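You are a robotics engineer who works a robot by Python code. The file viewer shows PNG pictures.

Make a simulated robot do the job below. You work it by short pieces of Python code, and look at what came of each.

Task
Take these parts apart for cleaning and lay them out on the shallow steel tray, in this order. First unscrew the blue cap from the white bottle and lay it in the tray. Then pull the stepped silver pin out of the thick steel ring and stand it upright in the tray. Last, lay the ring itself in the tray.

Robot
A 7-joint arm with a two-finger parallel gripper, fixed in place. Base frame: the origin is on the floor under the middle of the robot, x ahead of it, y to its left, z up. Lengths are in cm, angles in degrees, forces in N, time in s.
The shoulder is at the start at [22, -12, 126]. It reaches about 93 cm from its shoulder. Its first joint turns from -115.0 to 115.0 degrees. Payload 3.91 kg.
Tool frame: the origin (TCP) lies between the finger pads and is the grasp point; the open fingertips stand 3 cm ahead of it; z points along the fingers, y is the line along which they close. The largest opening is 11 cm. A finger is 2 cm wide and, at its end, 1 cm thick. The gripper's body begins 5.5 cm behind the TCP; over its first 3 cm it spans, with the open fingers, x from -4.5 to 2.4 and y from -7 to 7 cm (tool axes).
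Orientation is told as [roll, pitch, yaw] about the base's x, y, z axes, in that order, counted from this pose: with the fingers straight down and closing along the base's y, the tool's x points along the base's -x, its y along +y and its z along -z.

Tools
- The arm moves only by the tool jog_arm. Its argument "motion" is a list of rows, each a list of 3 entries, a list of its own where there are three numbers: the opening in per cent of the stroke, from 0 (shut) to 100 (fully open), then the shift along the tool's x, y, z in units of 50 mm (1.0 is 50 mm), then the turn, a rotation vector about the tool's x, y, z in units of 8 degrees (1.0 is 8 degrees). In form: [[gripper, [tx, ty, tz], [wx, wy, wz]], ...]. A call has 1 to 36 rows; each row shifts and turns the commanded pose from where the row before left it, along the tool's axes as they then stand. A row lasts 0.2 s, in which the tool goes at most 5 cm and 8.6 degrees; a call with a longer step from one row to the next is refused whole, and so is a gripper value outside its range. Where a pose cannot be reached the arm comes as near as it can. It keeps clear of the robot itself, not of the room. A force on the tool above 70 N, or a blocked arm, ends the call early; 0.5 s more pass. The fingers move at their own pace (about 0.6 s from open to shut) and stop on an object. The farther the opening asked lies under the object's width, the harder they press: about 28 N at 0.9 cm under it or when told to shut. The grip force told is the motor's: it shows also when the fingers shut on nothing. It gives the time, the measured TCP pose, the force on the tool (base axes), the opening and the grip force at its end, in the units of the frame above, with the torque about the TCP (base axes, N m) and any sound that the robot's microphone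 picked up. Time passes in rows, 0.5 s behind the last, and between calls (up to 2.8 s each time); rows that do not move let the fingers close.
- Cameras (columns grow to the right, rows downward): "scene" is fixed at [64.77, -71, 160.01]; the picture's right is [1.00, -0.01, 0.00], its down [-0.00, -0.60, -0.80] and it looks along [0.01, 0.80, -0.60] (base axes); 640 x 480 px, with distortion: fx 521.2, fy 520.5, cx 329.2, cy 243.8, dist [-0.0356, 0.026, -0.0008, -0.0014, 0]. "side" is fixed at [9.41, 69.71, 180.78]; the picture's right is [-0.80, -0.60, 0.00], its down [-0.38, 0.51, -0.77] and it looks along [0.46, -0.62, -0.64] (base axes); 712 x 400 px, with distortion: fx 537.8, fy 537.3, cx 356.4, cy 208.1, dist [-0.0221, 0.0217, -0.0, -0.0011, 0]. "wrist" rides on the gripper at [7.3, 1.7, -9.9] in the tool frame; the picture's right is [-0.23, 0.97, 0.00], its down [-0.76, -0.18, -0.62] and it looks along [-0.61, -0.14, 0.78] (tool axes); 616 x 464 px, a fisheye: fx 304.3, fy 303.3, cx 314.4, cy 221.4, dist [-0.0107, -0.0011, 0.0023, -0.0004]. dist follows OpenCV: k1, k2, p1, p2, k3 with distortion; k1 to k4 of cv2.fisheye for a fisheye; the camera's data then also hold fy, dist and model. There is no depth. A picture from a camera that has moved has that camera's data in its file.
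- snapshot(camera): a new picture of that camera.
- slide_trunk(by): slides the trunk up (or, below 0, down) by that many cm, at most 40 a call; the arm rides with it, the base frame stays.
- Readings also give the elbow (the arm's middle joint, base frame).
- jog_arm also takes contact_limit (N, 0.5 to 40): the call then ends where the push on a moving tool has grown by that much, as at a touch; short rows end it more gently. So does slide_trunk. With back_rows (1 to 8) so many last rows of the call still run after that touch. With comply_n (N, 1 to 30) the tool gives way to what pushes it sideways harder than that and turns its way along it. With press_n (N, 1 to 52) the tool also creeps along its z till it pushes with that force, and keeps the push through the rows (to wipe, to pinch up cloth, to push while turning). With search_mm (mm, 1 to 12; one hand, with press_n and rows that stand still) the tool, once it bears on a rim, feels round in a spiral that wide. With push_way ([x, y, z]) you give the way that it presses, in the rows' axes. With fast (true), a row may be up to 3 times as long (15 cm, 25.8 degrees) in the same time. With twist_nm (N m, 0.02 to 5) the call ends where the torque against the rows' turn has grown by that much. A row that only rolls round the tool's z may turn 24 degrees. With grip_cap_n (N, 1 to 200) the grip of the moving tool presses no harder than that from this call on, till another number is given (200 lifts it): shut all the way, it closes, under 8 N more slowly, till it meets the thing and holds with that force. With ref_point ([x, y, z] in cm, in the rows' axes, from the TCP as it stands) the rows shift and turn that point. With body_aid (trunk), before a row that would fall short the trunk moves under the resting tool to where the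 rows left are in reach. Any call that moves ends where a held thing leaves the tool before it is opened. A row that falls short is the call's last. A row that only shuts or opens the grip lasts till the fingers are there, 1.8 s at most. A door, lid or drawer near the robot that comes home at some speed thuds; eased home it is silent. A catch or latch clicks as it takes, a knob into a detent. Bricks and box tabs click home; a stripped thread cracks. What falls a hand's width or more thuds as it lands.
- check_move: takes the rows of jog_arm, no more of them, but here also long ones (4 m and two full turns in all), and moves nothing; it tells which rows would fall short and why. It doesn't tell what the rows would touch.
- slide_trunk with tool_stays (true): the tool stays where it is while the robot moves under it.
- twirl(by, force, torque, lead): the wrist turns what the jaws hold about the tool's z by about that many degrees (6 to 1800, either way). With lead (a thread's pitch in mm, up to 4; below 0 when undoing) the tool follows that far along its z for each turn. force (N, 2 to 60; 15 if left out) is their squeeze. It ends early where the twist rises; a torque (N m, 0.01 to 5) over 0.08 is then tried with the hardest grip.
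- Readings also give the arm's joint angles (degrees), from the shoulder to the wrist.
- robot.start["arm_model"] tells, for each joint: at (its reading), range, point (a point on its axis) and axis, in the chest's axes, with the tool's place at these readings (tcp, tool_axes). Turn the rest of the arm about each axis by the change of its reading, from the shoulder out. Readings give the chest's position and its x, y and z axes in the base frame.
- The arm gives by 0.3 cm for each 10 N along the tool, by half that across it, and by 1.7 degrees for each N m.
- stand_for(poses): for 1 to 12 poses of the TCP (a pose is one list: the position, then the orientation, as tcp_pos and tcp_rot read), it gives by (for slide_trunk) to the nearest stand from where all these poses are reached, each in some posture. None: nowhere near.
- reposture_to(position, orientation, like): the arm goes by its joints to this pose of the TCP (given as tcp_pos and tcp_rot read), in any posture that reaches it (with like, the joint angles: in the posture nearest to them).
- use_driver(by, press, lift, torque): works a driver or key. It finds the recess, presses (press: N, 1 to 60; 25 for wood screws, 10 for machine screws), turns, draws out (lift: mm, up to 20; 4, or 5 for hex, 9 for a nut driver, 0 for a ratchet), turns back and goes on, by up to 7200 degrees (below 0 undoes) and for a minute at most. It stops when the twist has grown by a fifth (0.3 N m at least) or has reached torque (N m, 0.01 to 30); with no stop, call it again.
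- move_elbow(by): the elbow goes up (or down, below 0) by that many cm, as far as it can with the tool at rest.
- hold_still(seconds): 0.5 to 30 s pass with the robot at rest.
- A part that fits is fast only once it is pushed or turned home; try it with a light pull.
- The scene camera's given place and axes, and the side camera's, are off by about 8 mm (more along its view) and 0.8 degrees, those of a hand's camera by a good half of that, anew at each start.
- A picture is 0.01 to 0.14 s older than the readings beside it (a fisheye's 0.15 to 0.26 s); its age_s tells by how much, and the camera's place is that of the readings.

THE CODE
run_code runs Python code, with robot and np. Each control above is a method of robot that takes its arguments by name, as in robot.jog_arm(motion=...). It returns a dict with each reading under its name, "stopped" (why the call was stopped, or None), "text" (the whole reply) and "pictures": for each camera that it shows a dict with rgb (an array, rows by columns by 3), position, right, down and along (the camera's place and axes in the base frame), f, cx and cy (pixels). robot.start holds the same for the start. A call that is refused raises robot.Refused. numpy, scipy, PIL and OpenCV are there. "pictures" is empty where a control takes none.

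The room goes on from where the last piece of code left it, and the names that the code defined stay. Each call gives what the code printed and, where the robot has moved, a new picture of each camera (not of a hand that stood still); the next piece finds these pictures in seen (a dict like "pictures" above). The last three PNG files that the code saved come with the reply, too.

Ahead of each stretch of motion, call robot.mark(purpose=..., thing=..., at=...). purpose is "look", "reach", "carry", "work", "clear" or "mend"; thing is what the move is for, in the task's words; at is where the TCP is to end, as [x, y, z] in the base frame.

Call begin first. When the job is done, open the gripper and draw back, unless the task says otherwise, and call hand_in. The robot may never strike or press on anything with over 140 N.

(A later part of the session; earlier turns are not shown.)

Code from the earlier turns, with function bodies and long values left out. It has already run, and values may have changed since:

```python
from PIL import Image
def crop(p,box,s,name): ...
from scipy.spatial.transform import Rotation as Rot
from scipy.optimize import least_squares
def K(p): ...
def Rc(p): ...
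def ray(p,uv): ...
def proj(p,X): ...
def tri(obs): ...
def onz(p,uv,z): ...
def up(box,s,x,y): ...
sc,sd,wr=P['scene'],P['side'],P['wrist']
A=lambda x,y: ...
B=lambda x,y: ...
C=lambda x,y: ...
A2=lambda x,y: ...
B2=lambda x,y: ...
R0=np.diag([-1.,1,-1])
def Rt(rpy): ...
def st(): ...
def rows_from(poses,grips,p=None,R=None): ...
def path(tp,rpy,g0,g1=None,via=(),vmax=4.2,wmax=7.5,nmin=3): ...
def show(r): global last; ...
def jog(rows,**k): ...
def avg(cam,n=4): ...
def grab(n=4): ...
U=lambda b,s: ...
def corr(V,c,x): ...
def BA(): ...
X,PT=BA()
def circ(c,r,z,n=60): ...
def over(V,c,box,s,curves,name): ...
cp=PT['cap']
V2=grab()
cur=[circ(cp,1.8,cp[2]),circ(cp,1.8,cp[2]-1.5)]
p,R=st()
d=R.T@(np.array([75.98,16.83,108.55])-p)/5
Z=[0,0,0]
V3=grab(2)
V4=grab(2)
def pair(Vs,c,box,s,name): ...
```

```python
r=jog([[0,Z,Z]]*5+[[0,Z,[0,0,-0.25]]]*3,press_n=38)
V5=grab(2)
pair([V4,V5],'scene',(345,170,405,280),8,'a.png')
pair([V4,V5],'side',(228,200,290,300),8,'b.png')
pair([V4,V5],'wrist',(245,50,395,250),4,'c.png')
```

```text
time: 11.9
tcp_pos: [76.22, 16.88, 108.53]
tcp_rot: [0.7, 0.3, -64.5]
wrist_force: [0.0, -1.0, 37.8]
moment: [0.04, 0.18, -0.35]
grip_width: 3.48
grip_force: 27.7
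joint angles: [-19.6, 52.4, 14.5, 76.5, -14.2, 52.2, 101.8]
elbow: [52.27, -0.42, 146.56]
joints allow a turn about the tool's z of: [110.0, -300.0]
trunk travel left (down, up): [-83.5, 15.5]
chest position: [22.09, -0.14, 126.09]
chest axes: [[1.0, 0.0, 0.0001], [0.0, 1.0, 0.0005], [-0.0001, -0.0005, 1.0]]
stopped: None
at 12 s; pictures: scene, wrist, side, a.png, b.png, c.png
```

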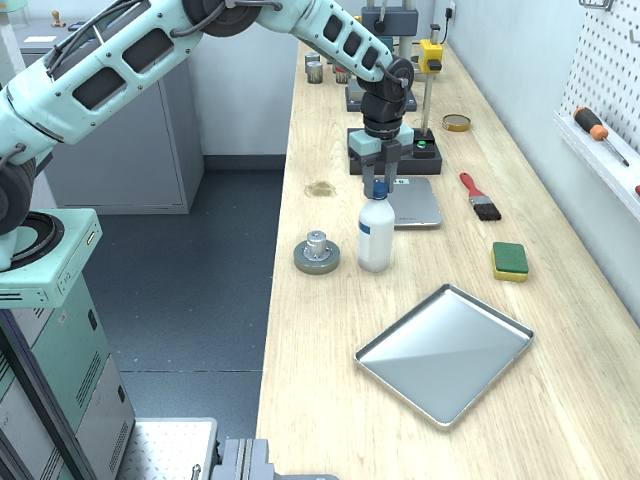

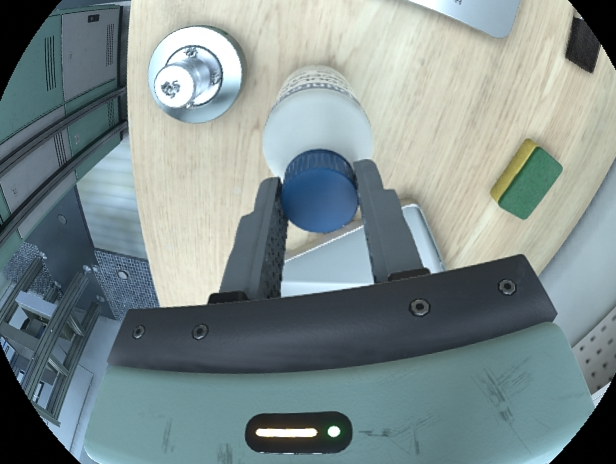

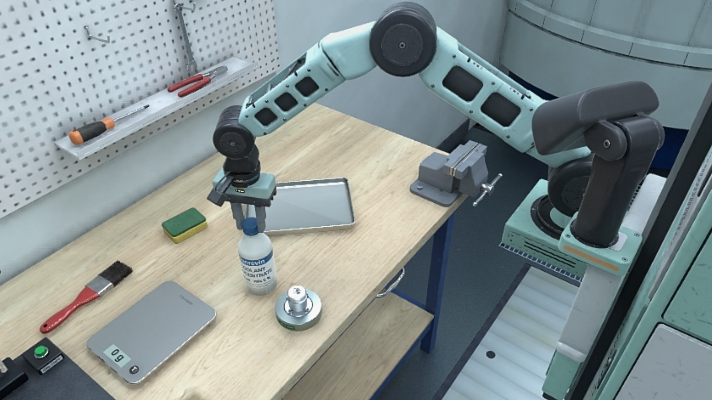

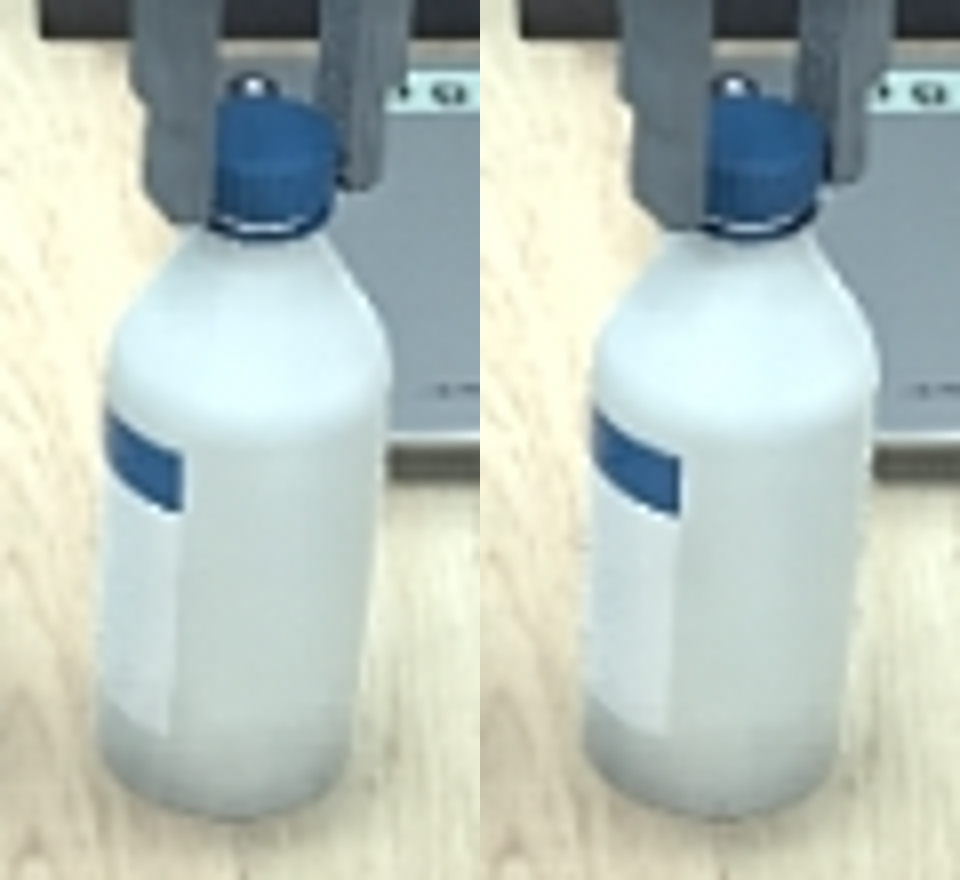

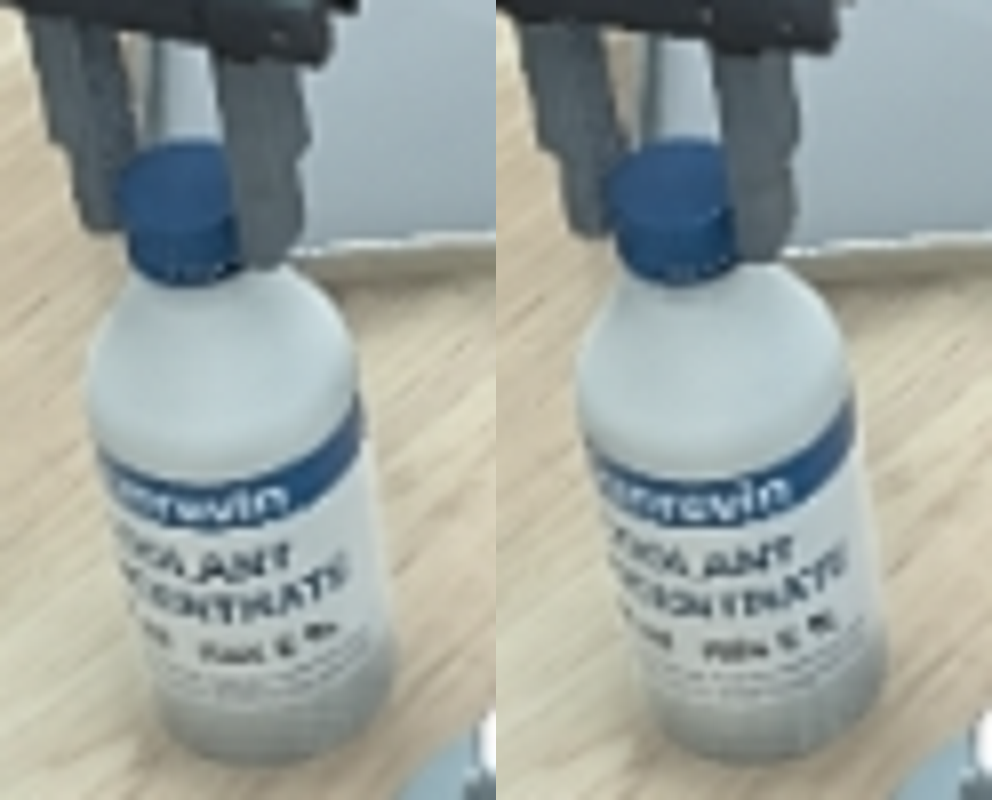

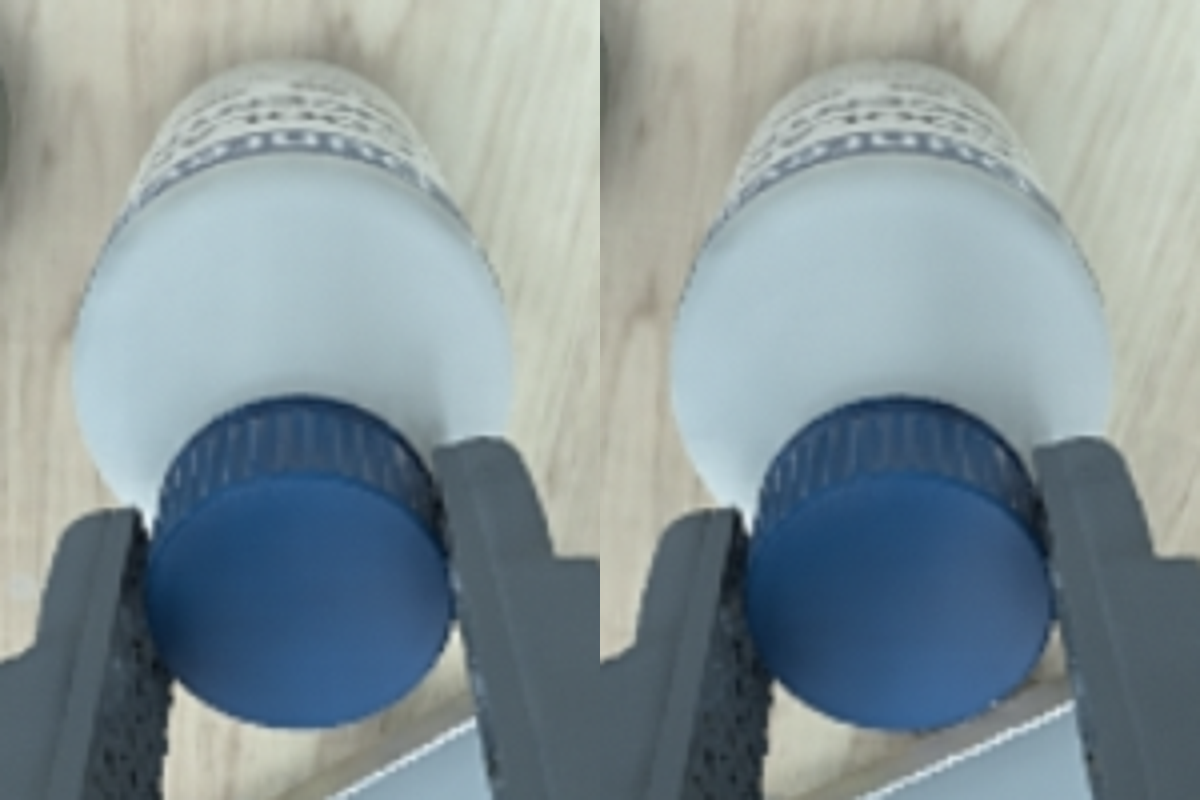

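```python
from scipy.ndimage import map_coordinates, gaussian_filter
def unwrap(V,Vref,r,z0,z1,a0,a1,c='wrist',nz=60,da=.25,cen=None):
    cam=corr(Vref,c,X); cen=Vref['pose'][0] if cen is None else cen
    a=np.radians(np.arange(a0,a1,da)); z=np.linspace(z1,z0,nz); aa,zz=np.meshgrid(a,z)
    uv=proj(cam,np.c_[cen[0]+r*np.cos(aa.ravel()),cen[1]+r*np.sin(aa.ravel()),zz.ravel()])
    g=V[c]['rgb'].astype(float).mean(2)
    return map_coordinates(g,[uv[:,1],uv[:,0]],order=3).reshape(aa.shape)
def shift(a,b,da=.25,m=30):
    a=a-gaussian_filter(a,(0,20)); b=b-gaussian_filter(b,(0,20))
    cs=[np.corrcoef(a[:,m:-m].ravel(),np.roll(b,-k,1)[:,m:-m].ravel())[0,1] for k in range(-m,m+1)]
    return (np.argmax(cs)-m)*da,round(max(cs),2)
L=[unwrap(V,V3,3.5,92,100,45,125) for V in (V3,V4,V5)]
Cc=[unwrap(V,V3,1.78,105.6,106.8,45,125) for V in (V3,V4,V5)]
print('label',shift(L[0],L[1]),shift(L[0],L[2])); print('cap',shift(Cc[0],Cc[1],m=16),shift(Cc[0],Cc[2],m=16))
Image.fromarray(np.vstack(L+[c*2 for c in Cc]).clip(0,255).astype(np.uint8)).resize((960,1080)).save('a.png')
```

```text
label (np.float64(0.5), np.float64(0.91)) (np.float64(0.75), np.float64(0.81))
cap (np.float64(0.0), np.float64(0.97)) (np.float64(0.0), np.float64(0.9))
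at 12 s; pictures: a.png
```

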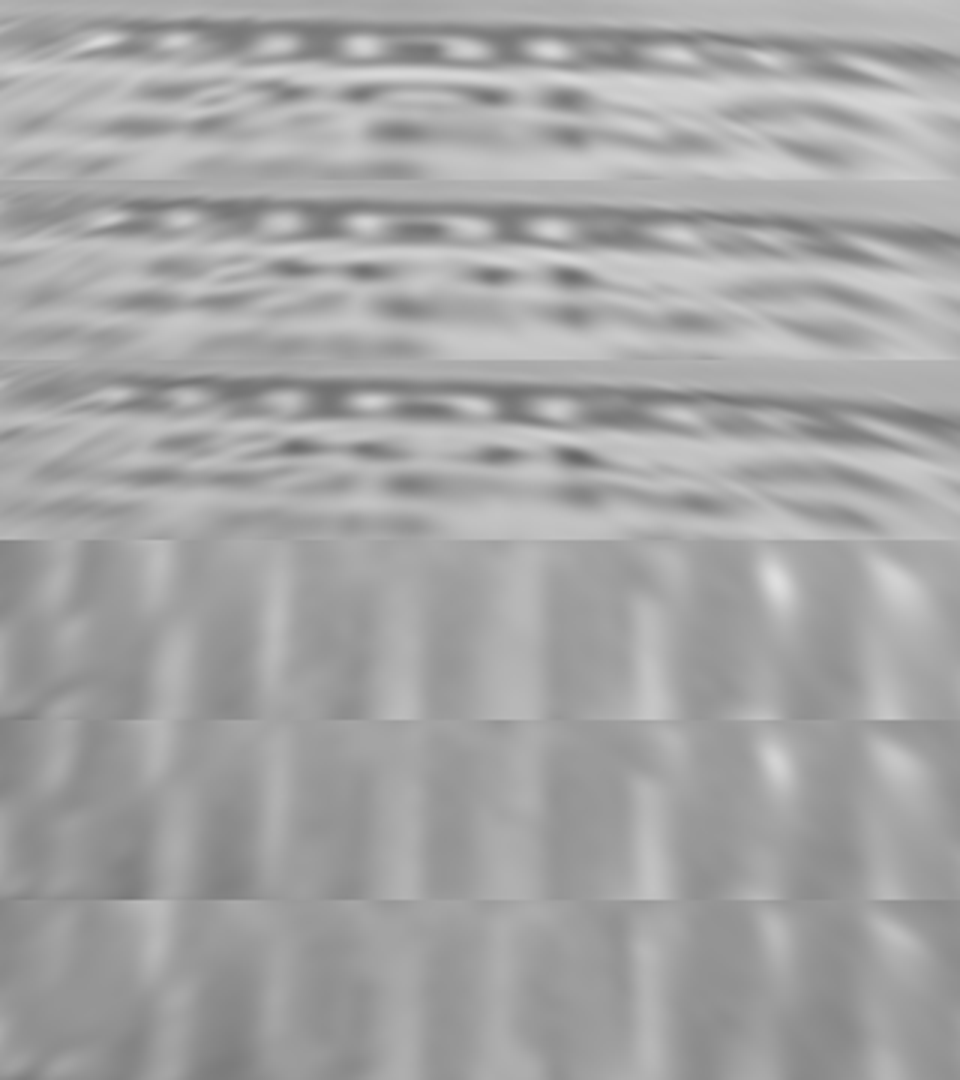

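```python
robot.mark(purpose='mend',thing='white bottle',at=[76.1,16.8,108.4])
r=jog([[0,Z,Z]]*3+[[0,Z,[0,0,w]] for w in (.5,1,1,1,.7)],press_n=4)
robot.mark(purpose='work',thing='blue cap',at=[76.1,16.8,108.4])
r=jog([[0,Z,Z]]*7+[[0,Z,[0,0,-0.5]]]*3,press_n=50)
V6=grab(2)
print('label',shift(L[0],unwrap(V6,V3,3.5,92,100,45,125),m=60),'cap',shift(Cc[0],unwrap(V6,V3,1.78,105.6,106.8,45,125),m=18))
pair([V3,V6],'scene',(345,170,405,280),8,'a.png')
pair([V3,V6],'side',(228,200,290,300),8,'b.png')
pair([V3,V6],'wrist',(245,50,395,250),4,'c.png')
```

```text
time: 13.9
tcp_pos: [76.17, 16.87, 108.54]
tcp_rot: [0.6, 0.5, -97.2]
wrist_force: [1.1, 1.7, 3.3]
moment: [0.12, -0.37, 0.08]
grip_width: 3.48
grip_force: 27.7
joint angles: [-24.8, 51.3, 5.7, 76.9, -5.7, 51.4, 129.0]
elbow: [50.97, 1.85, 146.96]
joints allow a turn about the tool's z of: [80.0, -330.0]
trunk travel left (down, up): [-83.5, 15.5]
chest position: [22.08, 0.03, 125.97]
chest axes: [[1.0, 0.0, -0.001], [0.0, 1.0, 0.0], [0.001, 0.0, 1.0]]
stopped: None
time: 16.4
tcp_pos: [76.21, 17.01, 107.71]
tcp_rot: [0.4, 0.6, -86.4]
wrist_force: [-1.0, -0.8, 42.5]
moment: [0.05, 0.28, -0.36]
grip_width: 3.46
grip_force: 27.4
joint angles: [-23.6, 52.7, 7.9, 76.2, -7.7, 51.0, 119.6]
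elbow: [51.57, 1.6, 146.26]
joints allow a turn about the tool's z of: [90.0, -320.0]
trunk travel left (down, up): [-83.5, 15.5]
chest position: [21.93, -0.09, 126.04]
chest axes: [[1.0, 0.0, 0.0003], [0.0, 1.0, 0.0004], [-0.0003, -0.0004, 1.0]]
stopped: None
label (np.float64(1.5), np.float64(0.06)) cap (np.float64(1.0), np.float64(0.14))
at 16 s; pictures: scene, wrist, side, a.png, b.png, c.png
```

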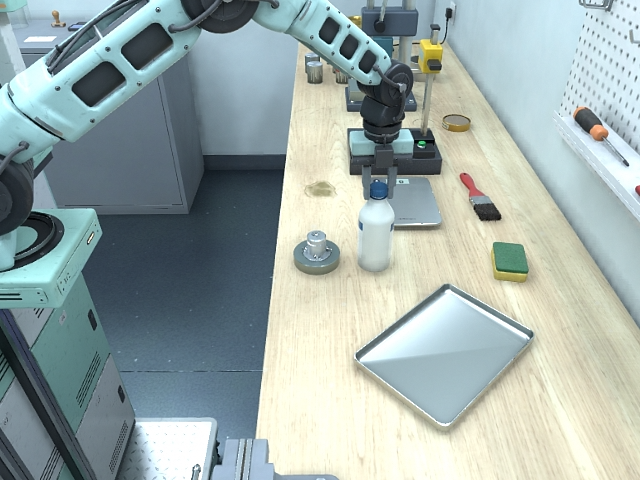

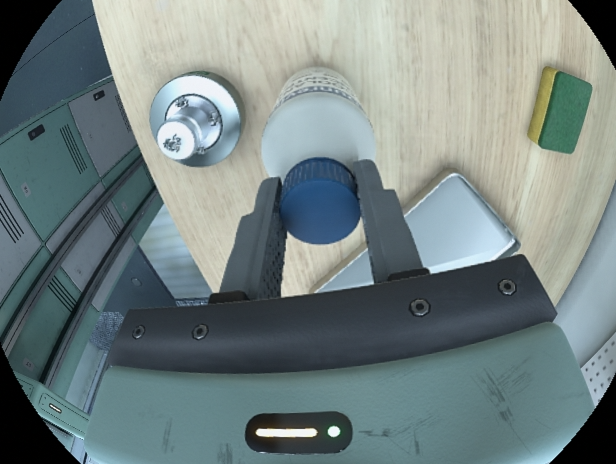

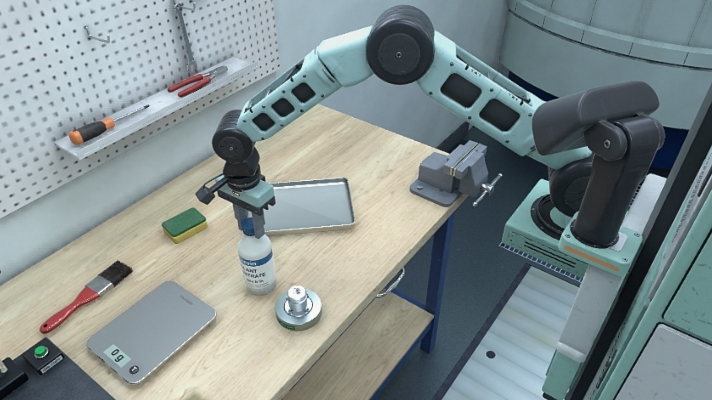

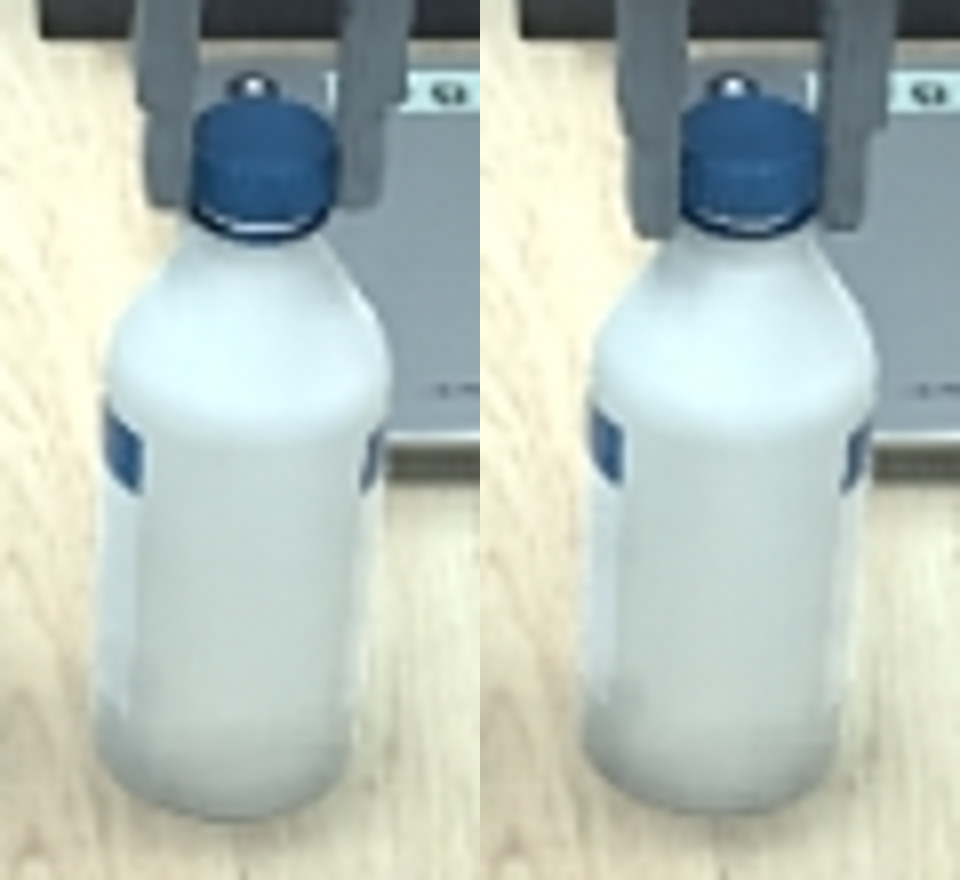

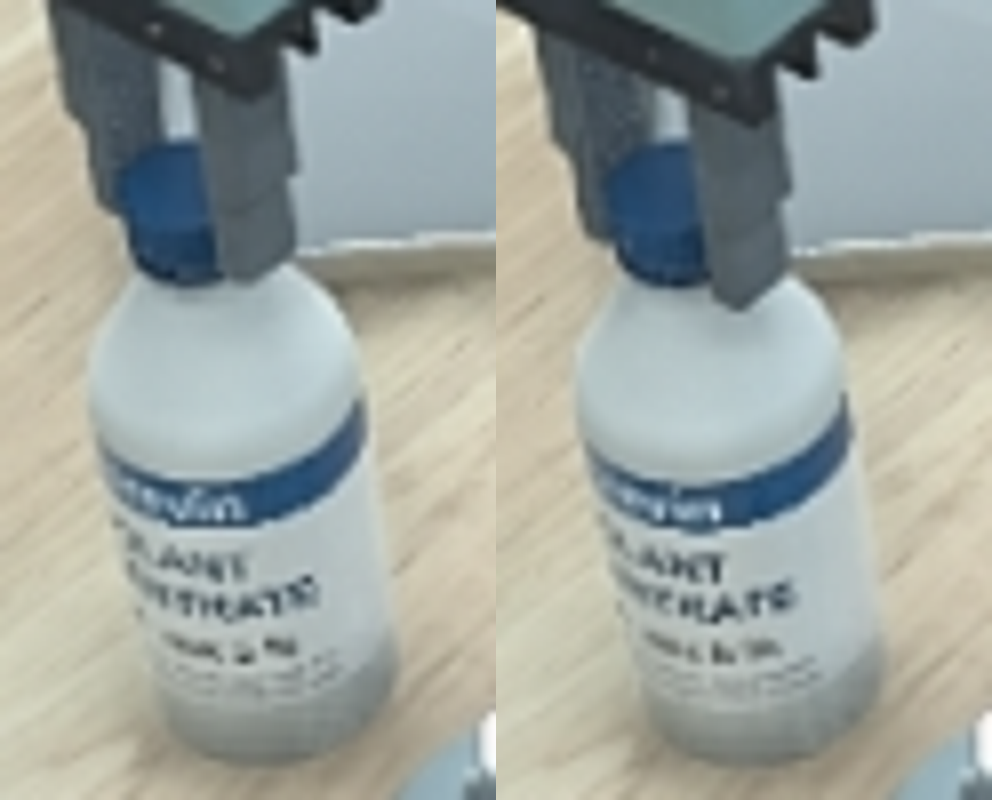

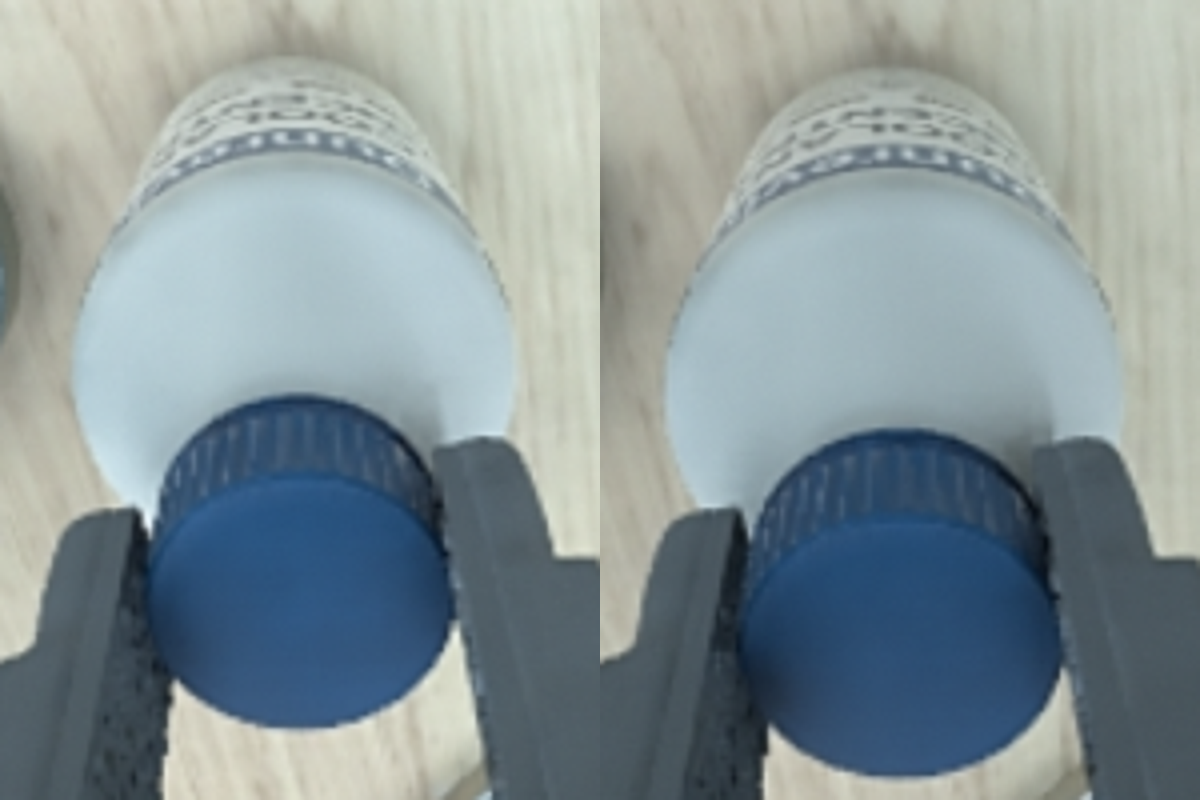

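```python
V6=grab(6)
def fitcap(V):
    cam=corr(V,'wrist',X); im=V['wrist']['rgb'].astype(float)
    m=((im[...,2]-im[...,0])>35)&(im[...,0]<90); m[:120]=0; m[:,:260]=0; m[:,380:]=0; m[270:]=0
    ys,xs=np.nonzero(m); return xs.min(),xs.max(),ys.min(),ys.max()
out=[]
for V in (V2,V3,V4,V5,V6):
    yaw=Rot.from_matrix(V['pose'][1]@R0).as_euler('xyz',degrees=True)[2]
    p,R=V['pose']; cen=p+R[:,2]*(p[2]-106.3) if V is not V2 else cp
    a0=yaw+180-70
    l=unwrap(V,V,3.5,92,100.5,a0,a0+140,cen=cen if V is not V2 else cp)[:,:560]; c=unwrap(V,V,1.77,104.8,107.2,a0,a0+140,cen=cen)[:,:560]
    out.append((l,c)); print(round(yaw,1),fitcap(V))
Image.fromarray(np.vstack([o[0] for o in out]+[(o[1]-30)*3.5 for o in out]).clip(0,255).astype(np.uint8)).resize((1120,1200)).save('a.png')
# label edge in the scene camera
E=[unwrap(V,V,3.5,92,101,190,340,c='scene',cen=V['pose'][0] if V is not V2 else cp) for V in (V2,V3,V4,V5,V6)]
Image.fromarray(np.vstack(E).clip(0,255).astype(np.uint8)).resize((1200,600)).save('b.png')
E2=[unwrap(V,V,3.5,90,101,90,190,c='side',cen=V['pose'][0] if V is not V2 else cp) for V in (V2,V3,V4,V5,V6)]
print([shift(E2[0],e,m=120) for e in E2])
```

```text
-89.9 (np.int64(285), np.int64(360), np.int64(146), np.int64(228))
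-89.9 (np.int64(281), np.int64(358), np.int64(149), np.int64(231))
-70.3 (np.int64(281), np.int64(358), np.int64(149), np.int64(231))
-64.5 (np.int64(281), np.int64(358), np.int64(149), np.int64(232))
-86.4 (np.int64(280), np.int64(360), np.int64(157), np.int64(243))
[(np.float64(0.0), np.float64(1.0)), (np.float64(0.5), np.float64(0.85)), (np.float64(19.0), np.float64(0.81)), (np.float64(25.0), np.float64(0.71)), (np.float64(-4.25), np.float64(0.7))]
at 16 s; pictures: a.png, b.png
```

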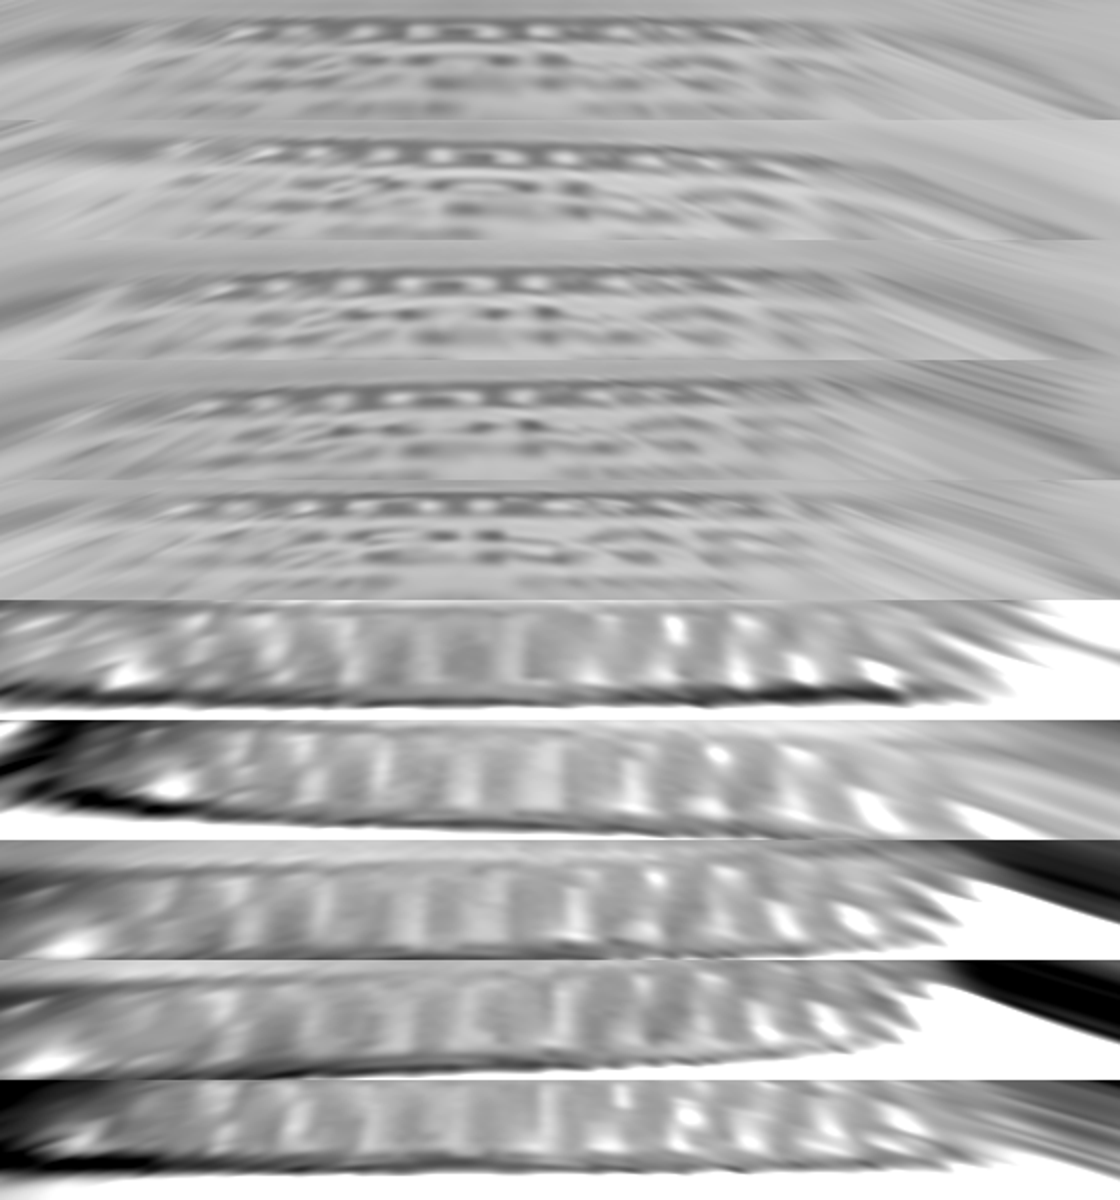

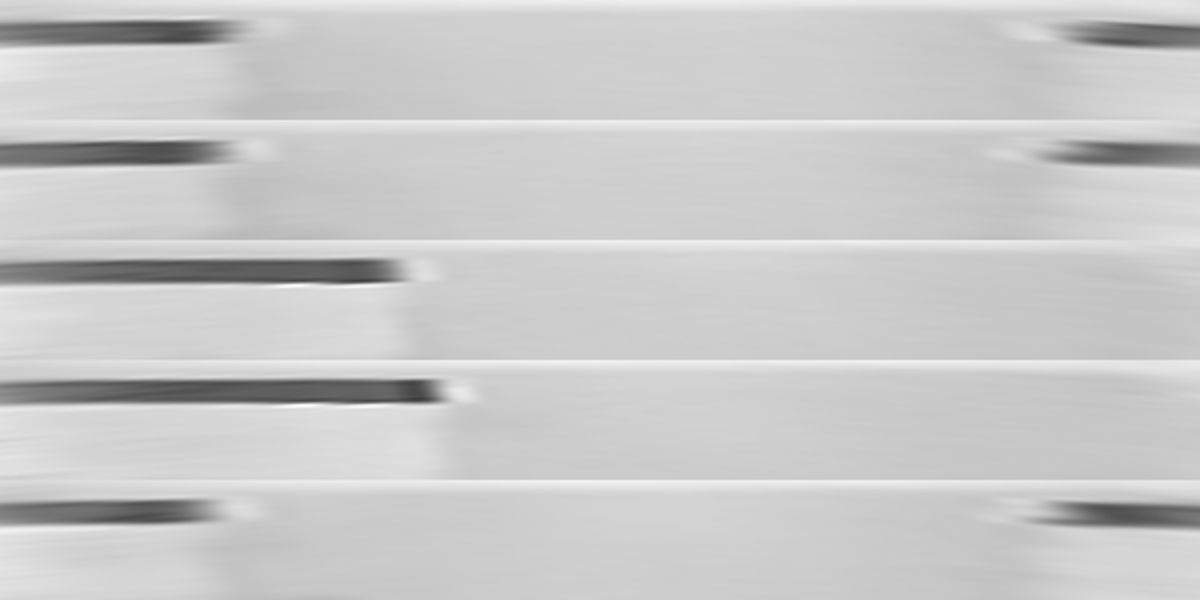

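```python
def capfit(V):
    cam=corr(V,'wrist',X); p,R=V['pose']; im=V['wrist']['rgb'].astype(float)
    c=np.array([0,0,p[2]-107.0]) if V is not V2 else R.T@(cp-p)
    red=im[...,0]; blu=im[...,2]-im[...,0]
    for it in range(5):
        pts=[]
        for a in np.radians(np.r_[np.arange(125,236,5),np.arange(-45,46,5)]):
            e=np.array([np.cos(a),np.sin(a),0]); rr=np.linspace(1.45,2.05,61)
            uv=proj(cam,p+(c+rr[:,None]*e)@R.T); g=np.gradient(gaussian_filter(map_coordinates(blu,[uv[:,1],uv[:,0]],order=1),2))
            pts.append(uv[np.argmin(g)])
        rs=[ray(cam,u) for u in pts]
        def f(c):
            o=[]
            for O,D in rs:
                O=R.T@(O-p);D=R.T@D;q=O+D*(c[2]-O[2])/D[2];o.append(np.hypot(*(q-c)[:2])-1.73)
            return o
        c=least_squares(f,c,loss='soft_l1',f_scale=.02).x
    return c
outs=[]
for V in (V2,V3,V4,V5,V6):
    c=capfit(V); cam=corr(V,'wrist',X); p,R=V['pose']
    a=np.radians(np.arange(-45,65,.25)); z=np.linspace(.35,1.25,30); aa,zz=np.meshgrid(a,z)
    uv=proj(cam,p+(c+np.c_[1.76*np.cos(aa.ravel()),1.76*np.sin(aa.ravel()),zz.ravel()])@R.T)
    g=map_coordinates(V['wrist']['rgb'][...,0].astype(float),[uv[:,1],uv[:,0]],order=3).reshape(aa.shape); outs.append(g)
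    s=g.mean(0); s=s-gaussian_filter(s,25); w=np.hanning(len(s))
    F={n:(s*w*np.exp(-1j*n*(a-np.radians(10)))).sum() for n in range(28,46)}; nb=max(F,key=lambda n:abs(F[n]))
    print(c.round(2),nb,round(-np.degrees(np.angle(F[36]))/36,2))
Image.fromarray(((np.vstack(outs)-20)*4).clip(0,255).astype(np.uint8)).resize((880,600)).save('a.png')
crop(wr,(195,65,345,220),6,'b.png')
crop(V6['scene'],(190,420,350,480),7,'c.png')
```

```text
[0.17 0.33 1.34] 39 -3.3
[ 0.31 -0.07  0.99] 39 -3.45
[0.38 0.16 1.21] 39 -3.47
[0.38 0.2  1.05] 40 -3.17
[0.22 0.04 0.24] 39 3.91
at 16 s; pictures: a.png, b.png, c.png
```

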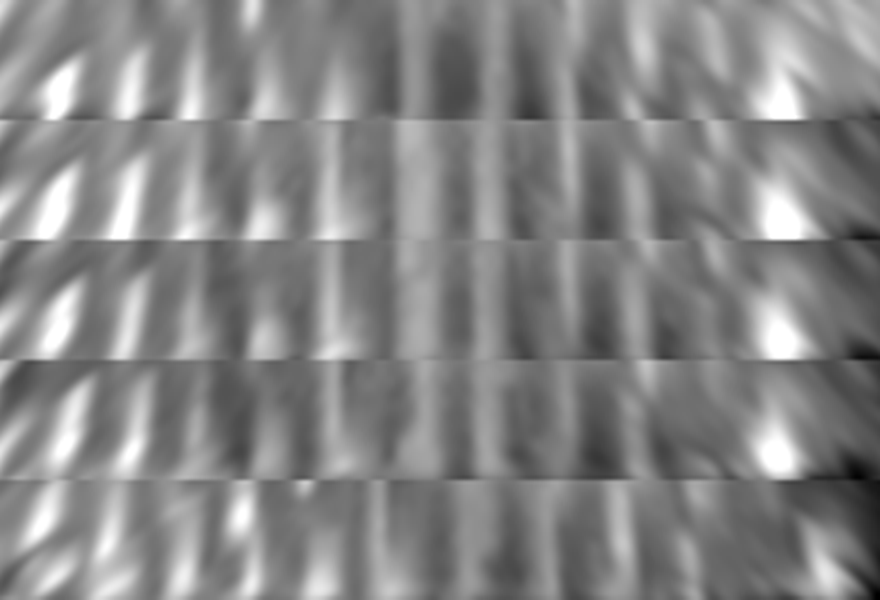

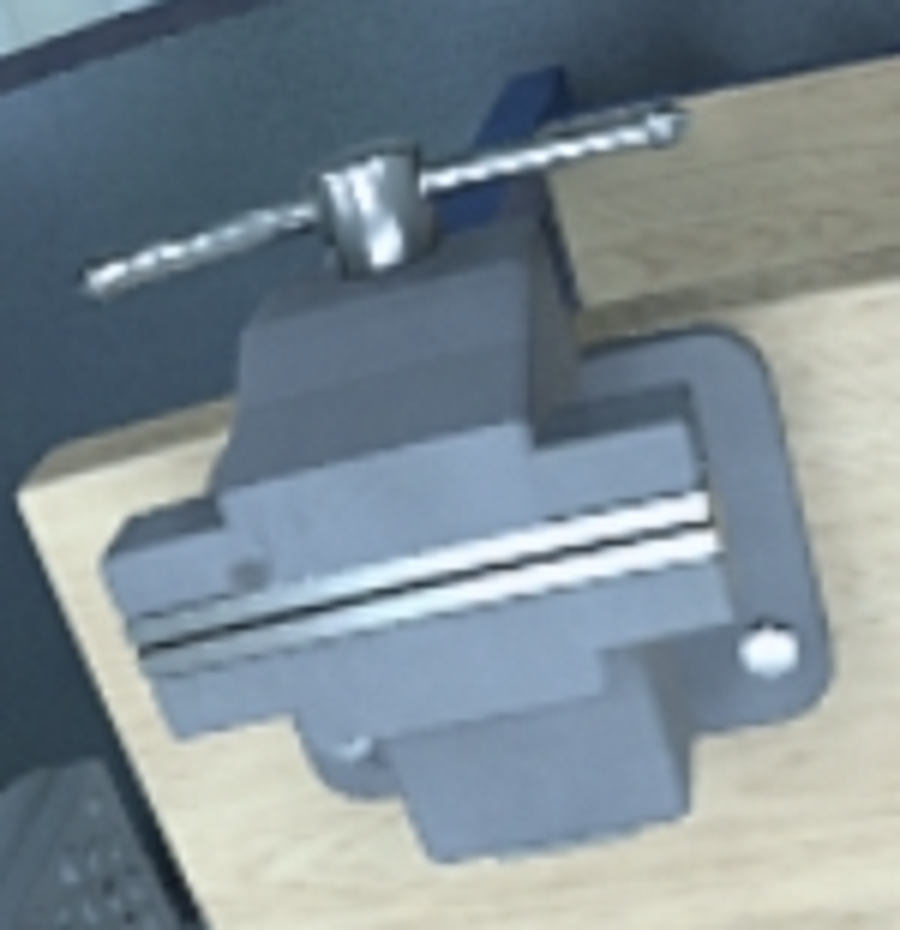

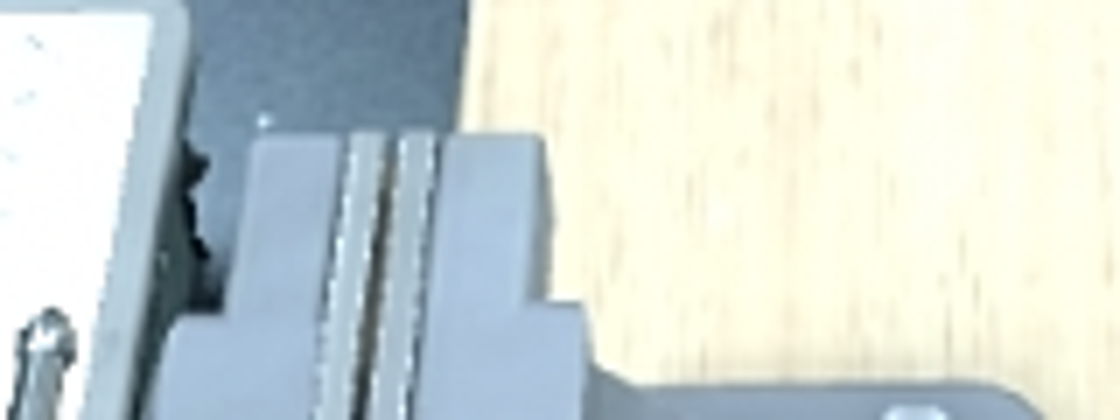

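```python
robot.mark(purpose='mend',thing='blue cap',at=[76.1,16.9,108.3])
r=jog([[0,[0,0,-.13],Z],[0,[0,0,-.11],Z],[43,Z,Z],[43,[0,0,-.12],Z]])
V7=grab(3)
c=capfit(V7); p,R=st(); print(c,p+R@c)
cur=[circ(cp,1.76,cp[2]),circ(cp,1.76,cp[2]-1.5),circ(cp,3.45,88.3)]
over(V7,'scene',(335,150,425,280),8,cur,'a.png')
over(V7,'wrist',(230,50,420,260),5,cur+[circ(p,.05,cp[2],6)],'c.png')
```

```text
time: 18.0
tcp_pos: [75.98, 16.74, 107.29]
tcp_rot: [0.0, 0.2, -85.7]
wrist_force: [0.0, -0.2, 0.6]
moment: [0.03, 0.02, 0.02]
grip_width: 4.76
grip_force: 0.1
joint angles: [-23.6, 52.4, 7.7, 77.1, -7.7, 51.0, 118.8]
elbow: [51.67, 1.53, 146.31]
joints allow a turn about the tool's z of: [90.0, -320.0]
trunk travel left (down, up): [-83.6, 15.4]
chest position: [22.18, -0.03, 126.09]
chest axes: [[1.0, 0.0, -0.0011], [0.0, 1.0, 0.0001], [0.0011, -0.0001, 1.0]]
stopped: None
[ 0.43988411  0.35537667 -0.33590354] [ 76.3014825   17.20411969 107.62743697]
at 18 s; pictures: scene, wrist, side, a.png, c.png
```

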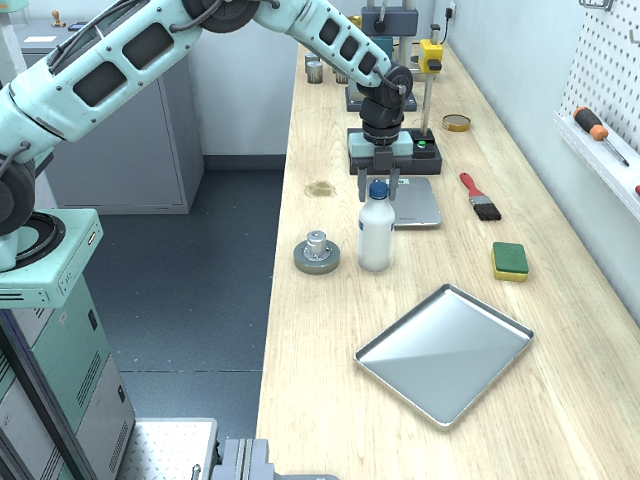

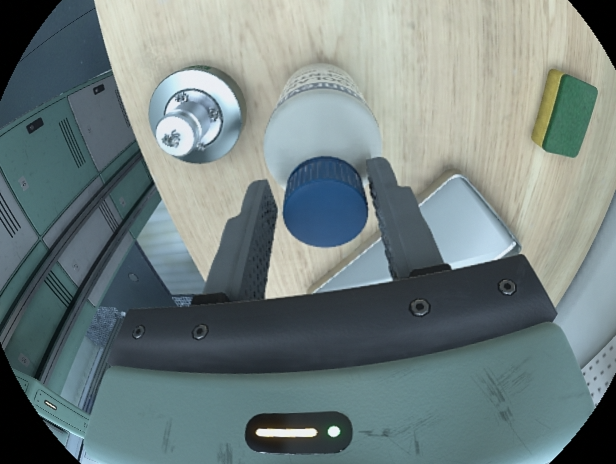

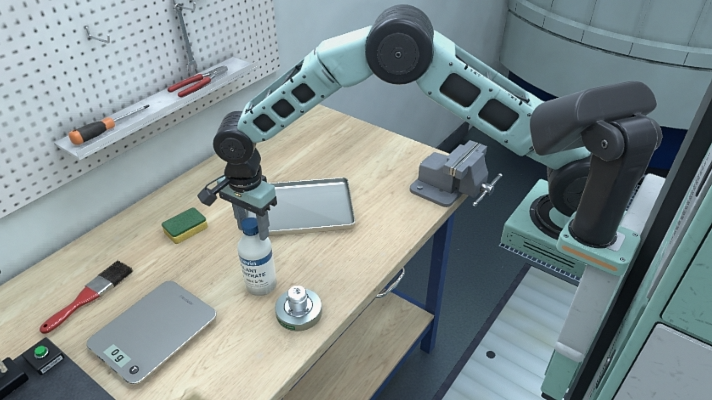

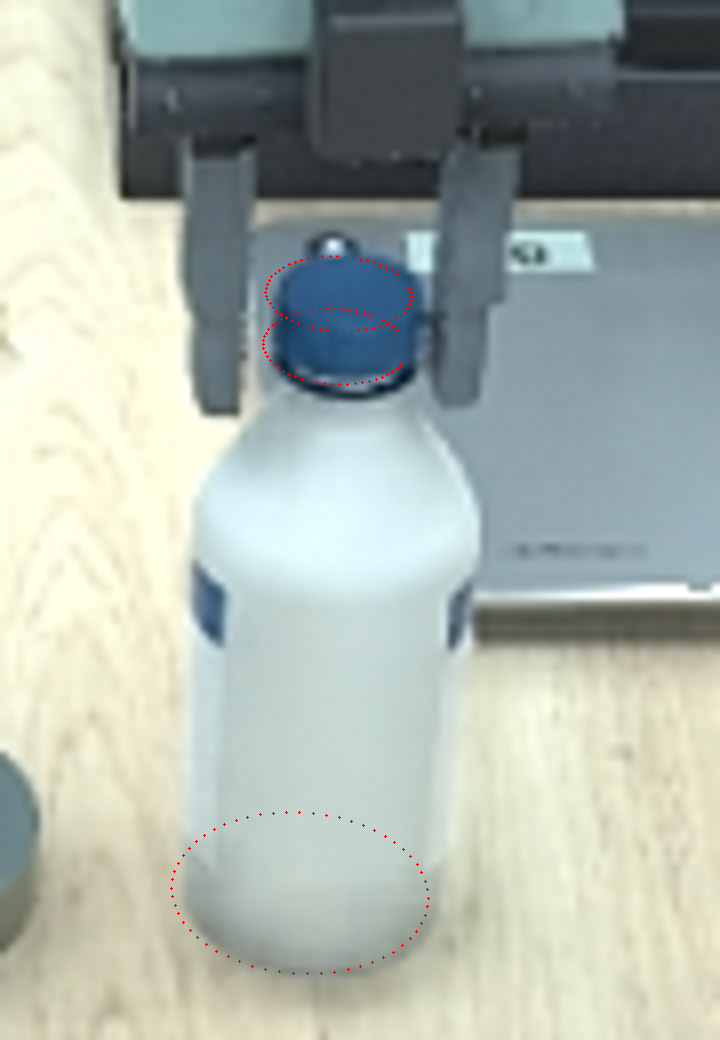

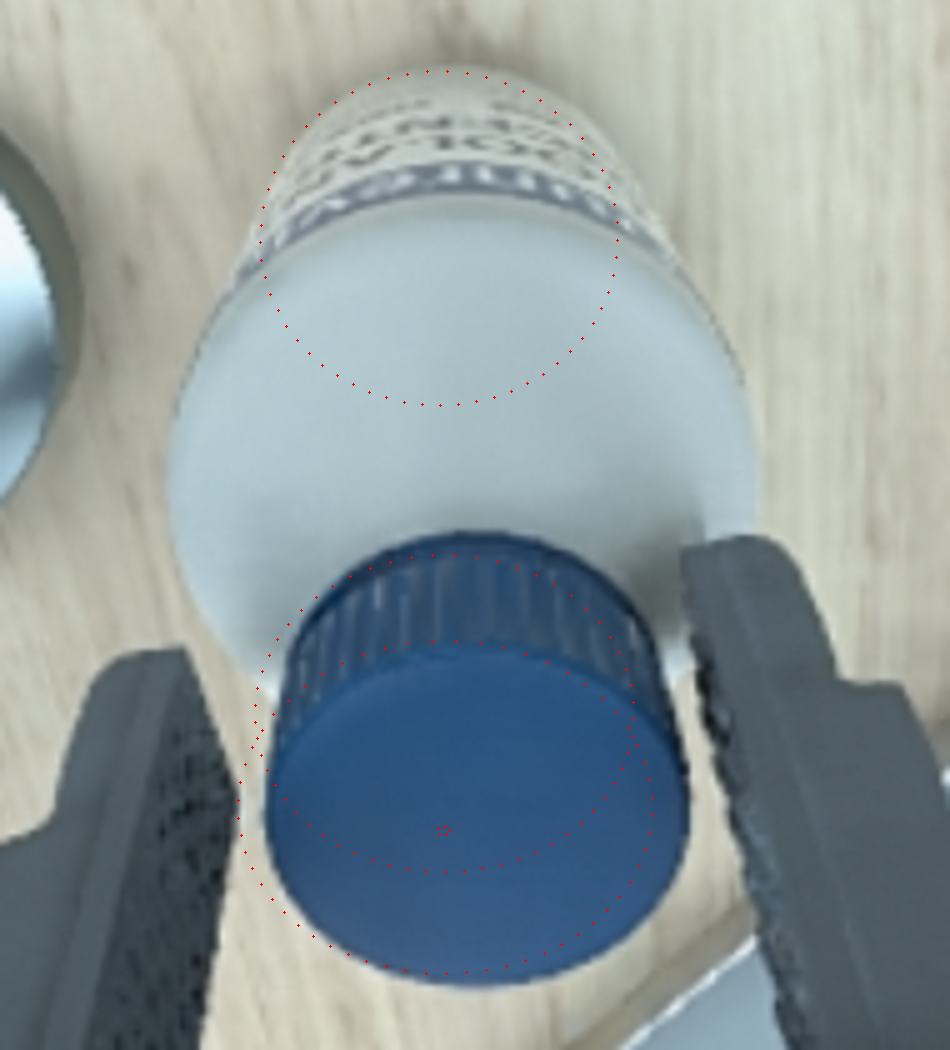

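```python
p,R=st()
d=R.T@(np.array([76.24,16.85,108.3])-p)/5
r=jog([[43,(d/2).tolist(),Z],[43,(d/2).tolist(),Z],[0,Z,Z],[0,Z,Z],[0,Z,Z]])
V8=grab(2); print(capfit(V8))
if abs(r['grip_width']-3.48)<.1 and abs(r['tcp_pos'][2]-108.3)<.35:
    robot.mark(purpose='carry',thing='white bottle',at=[77.3,-10.8,109.6])
    rows=path([77.3,-10.8,109.8],[0,0,-90],0,via=[[76.3,16.5,115],[77,3,113],[77.3,-11.5,116]],vmax=3.2)
    r=jog(rows+[[0,Z,Z]]*2)
    V9=grab(3)
    crop(V9['scene'],(340,220,480,400),6,'a.png'); crop(V9['side'],(280,110,390,240),8,'b.png')
```

```text
time: 19.8
tcp_pos: [76.37, 17.02, 108.53]
tcp_rot: [0.0, 0.1, -85.6]
wrist_force: [-1.2, -0.8, 0.4]
mean force: [-0.1, 0.5, -0.33]
moment: [0.02, -0.01, 0.02]
grip_width: 3.43
grip_force: 28.1
joint angles: [-23.6, 52.0, 7.7, 75.9, -7.5, 52.6, 118.5]
elbow: [51.38, 1.49, 146.7]
joints allow a turn about the tool's z of: [90.0, -320.0]
trunk travel left (down, up): [-83.6, 15.4]
chest position: [22.18, -0.02, 126.1]
chest axes: [[1.0, 0.0, -0.0011], [0.0, 1.0, 0.0001], [0.0011, -0.0001, 1.0]]
stopped: None
[ 0.30342008 -0.03405916  1.20067635]
time: 23.8
tcp_pos: [77.3, -10.8, 109.54]
tcp_rot: [0.0, 0.2, -89.7]
wrist_force: [0.0, 0.3, -2.6]
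mean force: [0.12, -0.16, -3.34]
moment: [0.01, 0.04, 0.01]
grip_width: 3.43
grip_force: 28.3
joint angles: [3.0, 42.9, 6.2, 92.6, -5.6, 44.8, 95.2]
elbow: [50.71, -12.91, 151.16]
joints allow a turn about the tool's z of: [120.0, -310.0]
trunk travel left (down, up): [-83.6, 15.4]
chest position: [22.2, -0.07, 126.13]
chest axes: [[1.0, 0.0, -0.0013], [0.0, 1.0, 0.0005], [0.0013, -0.0005, 1.0]]
stopped: None
at 24 s; pictures: scene, wrist, side, a.png, b.png
```

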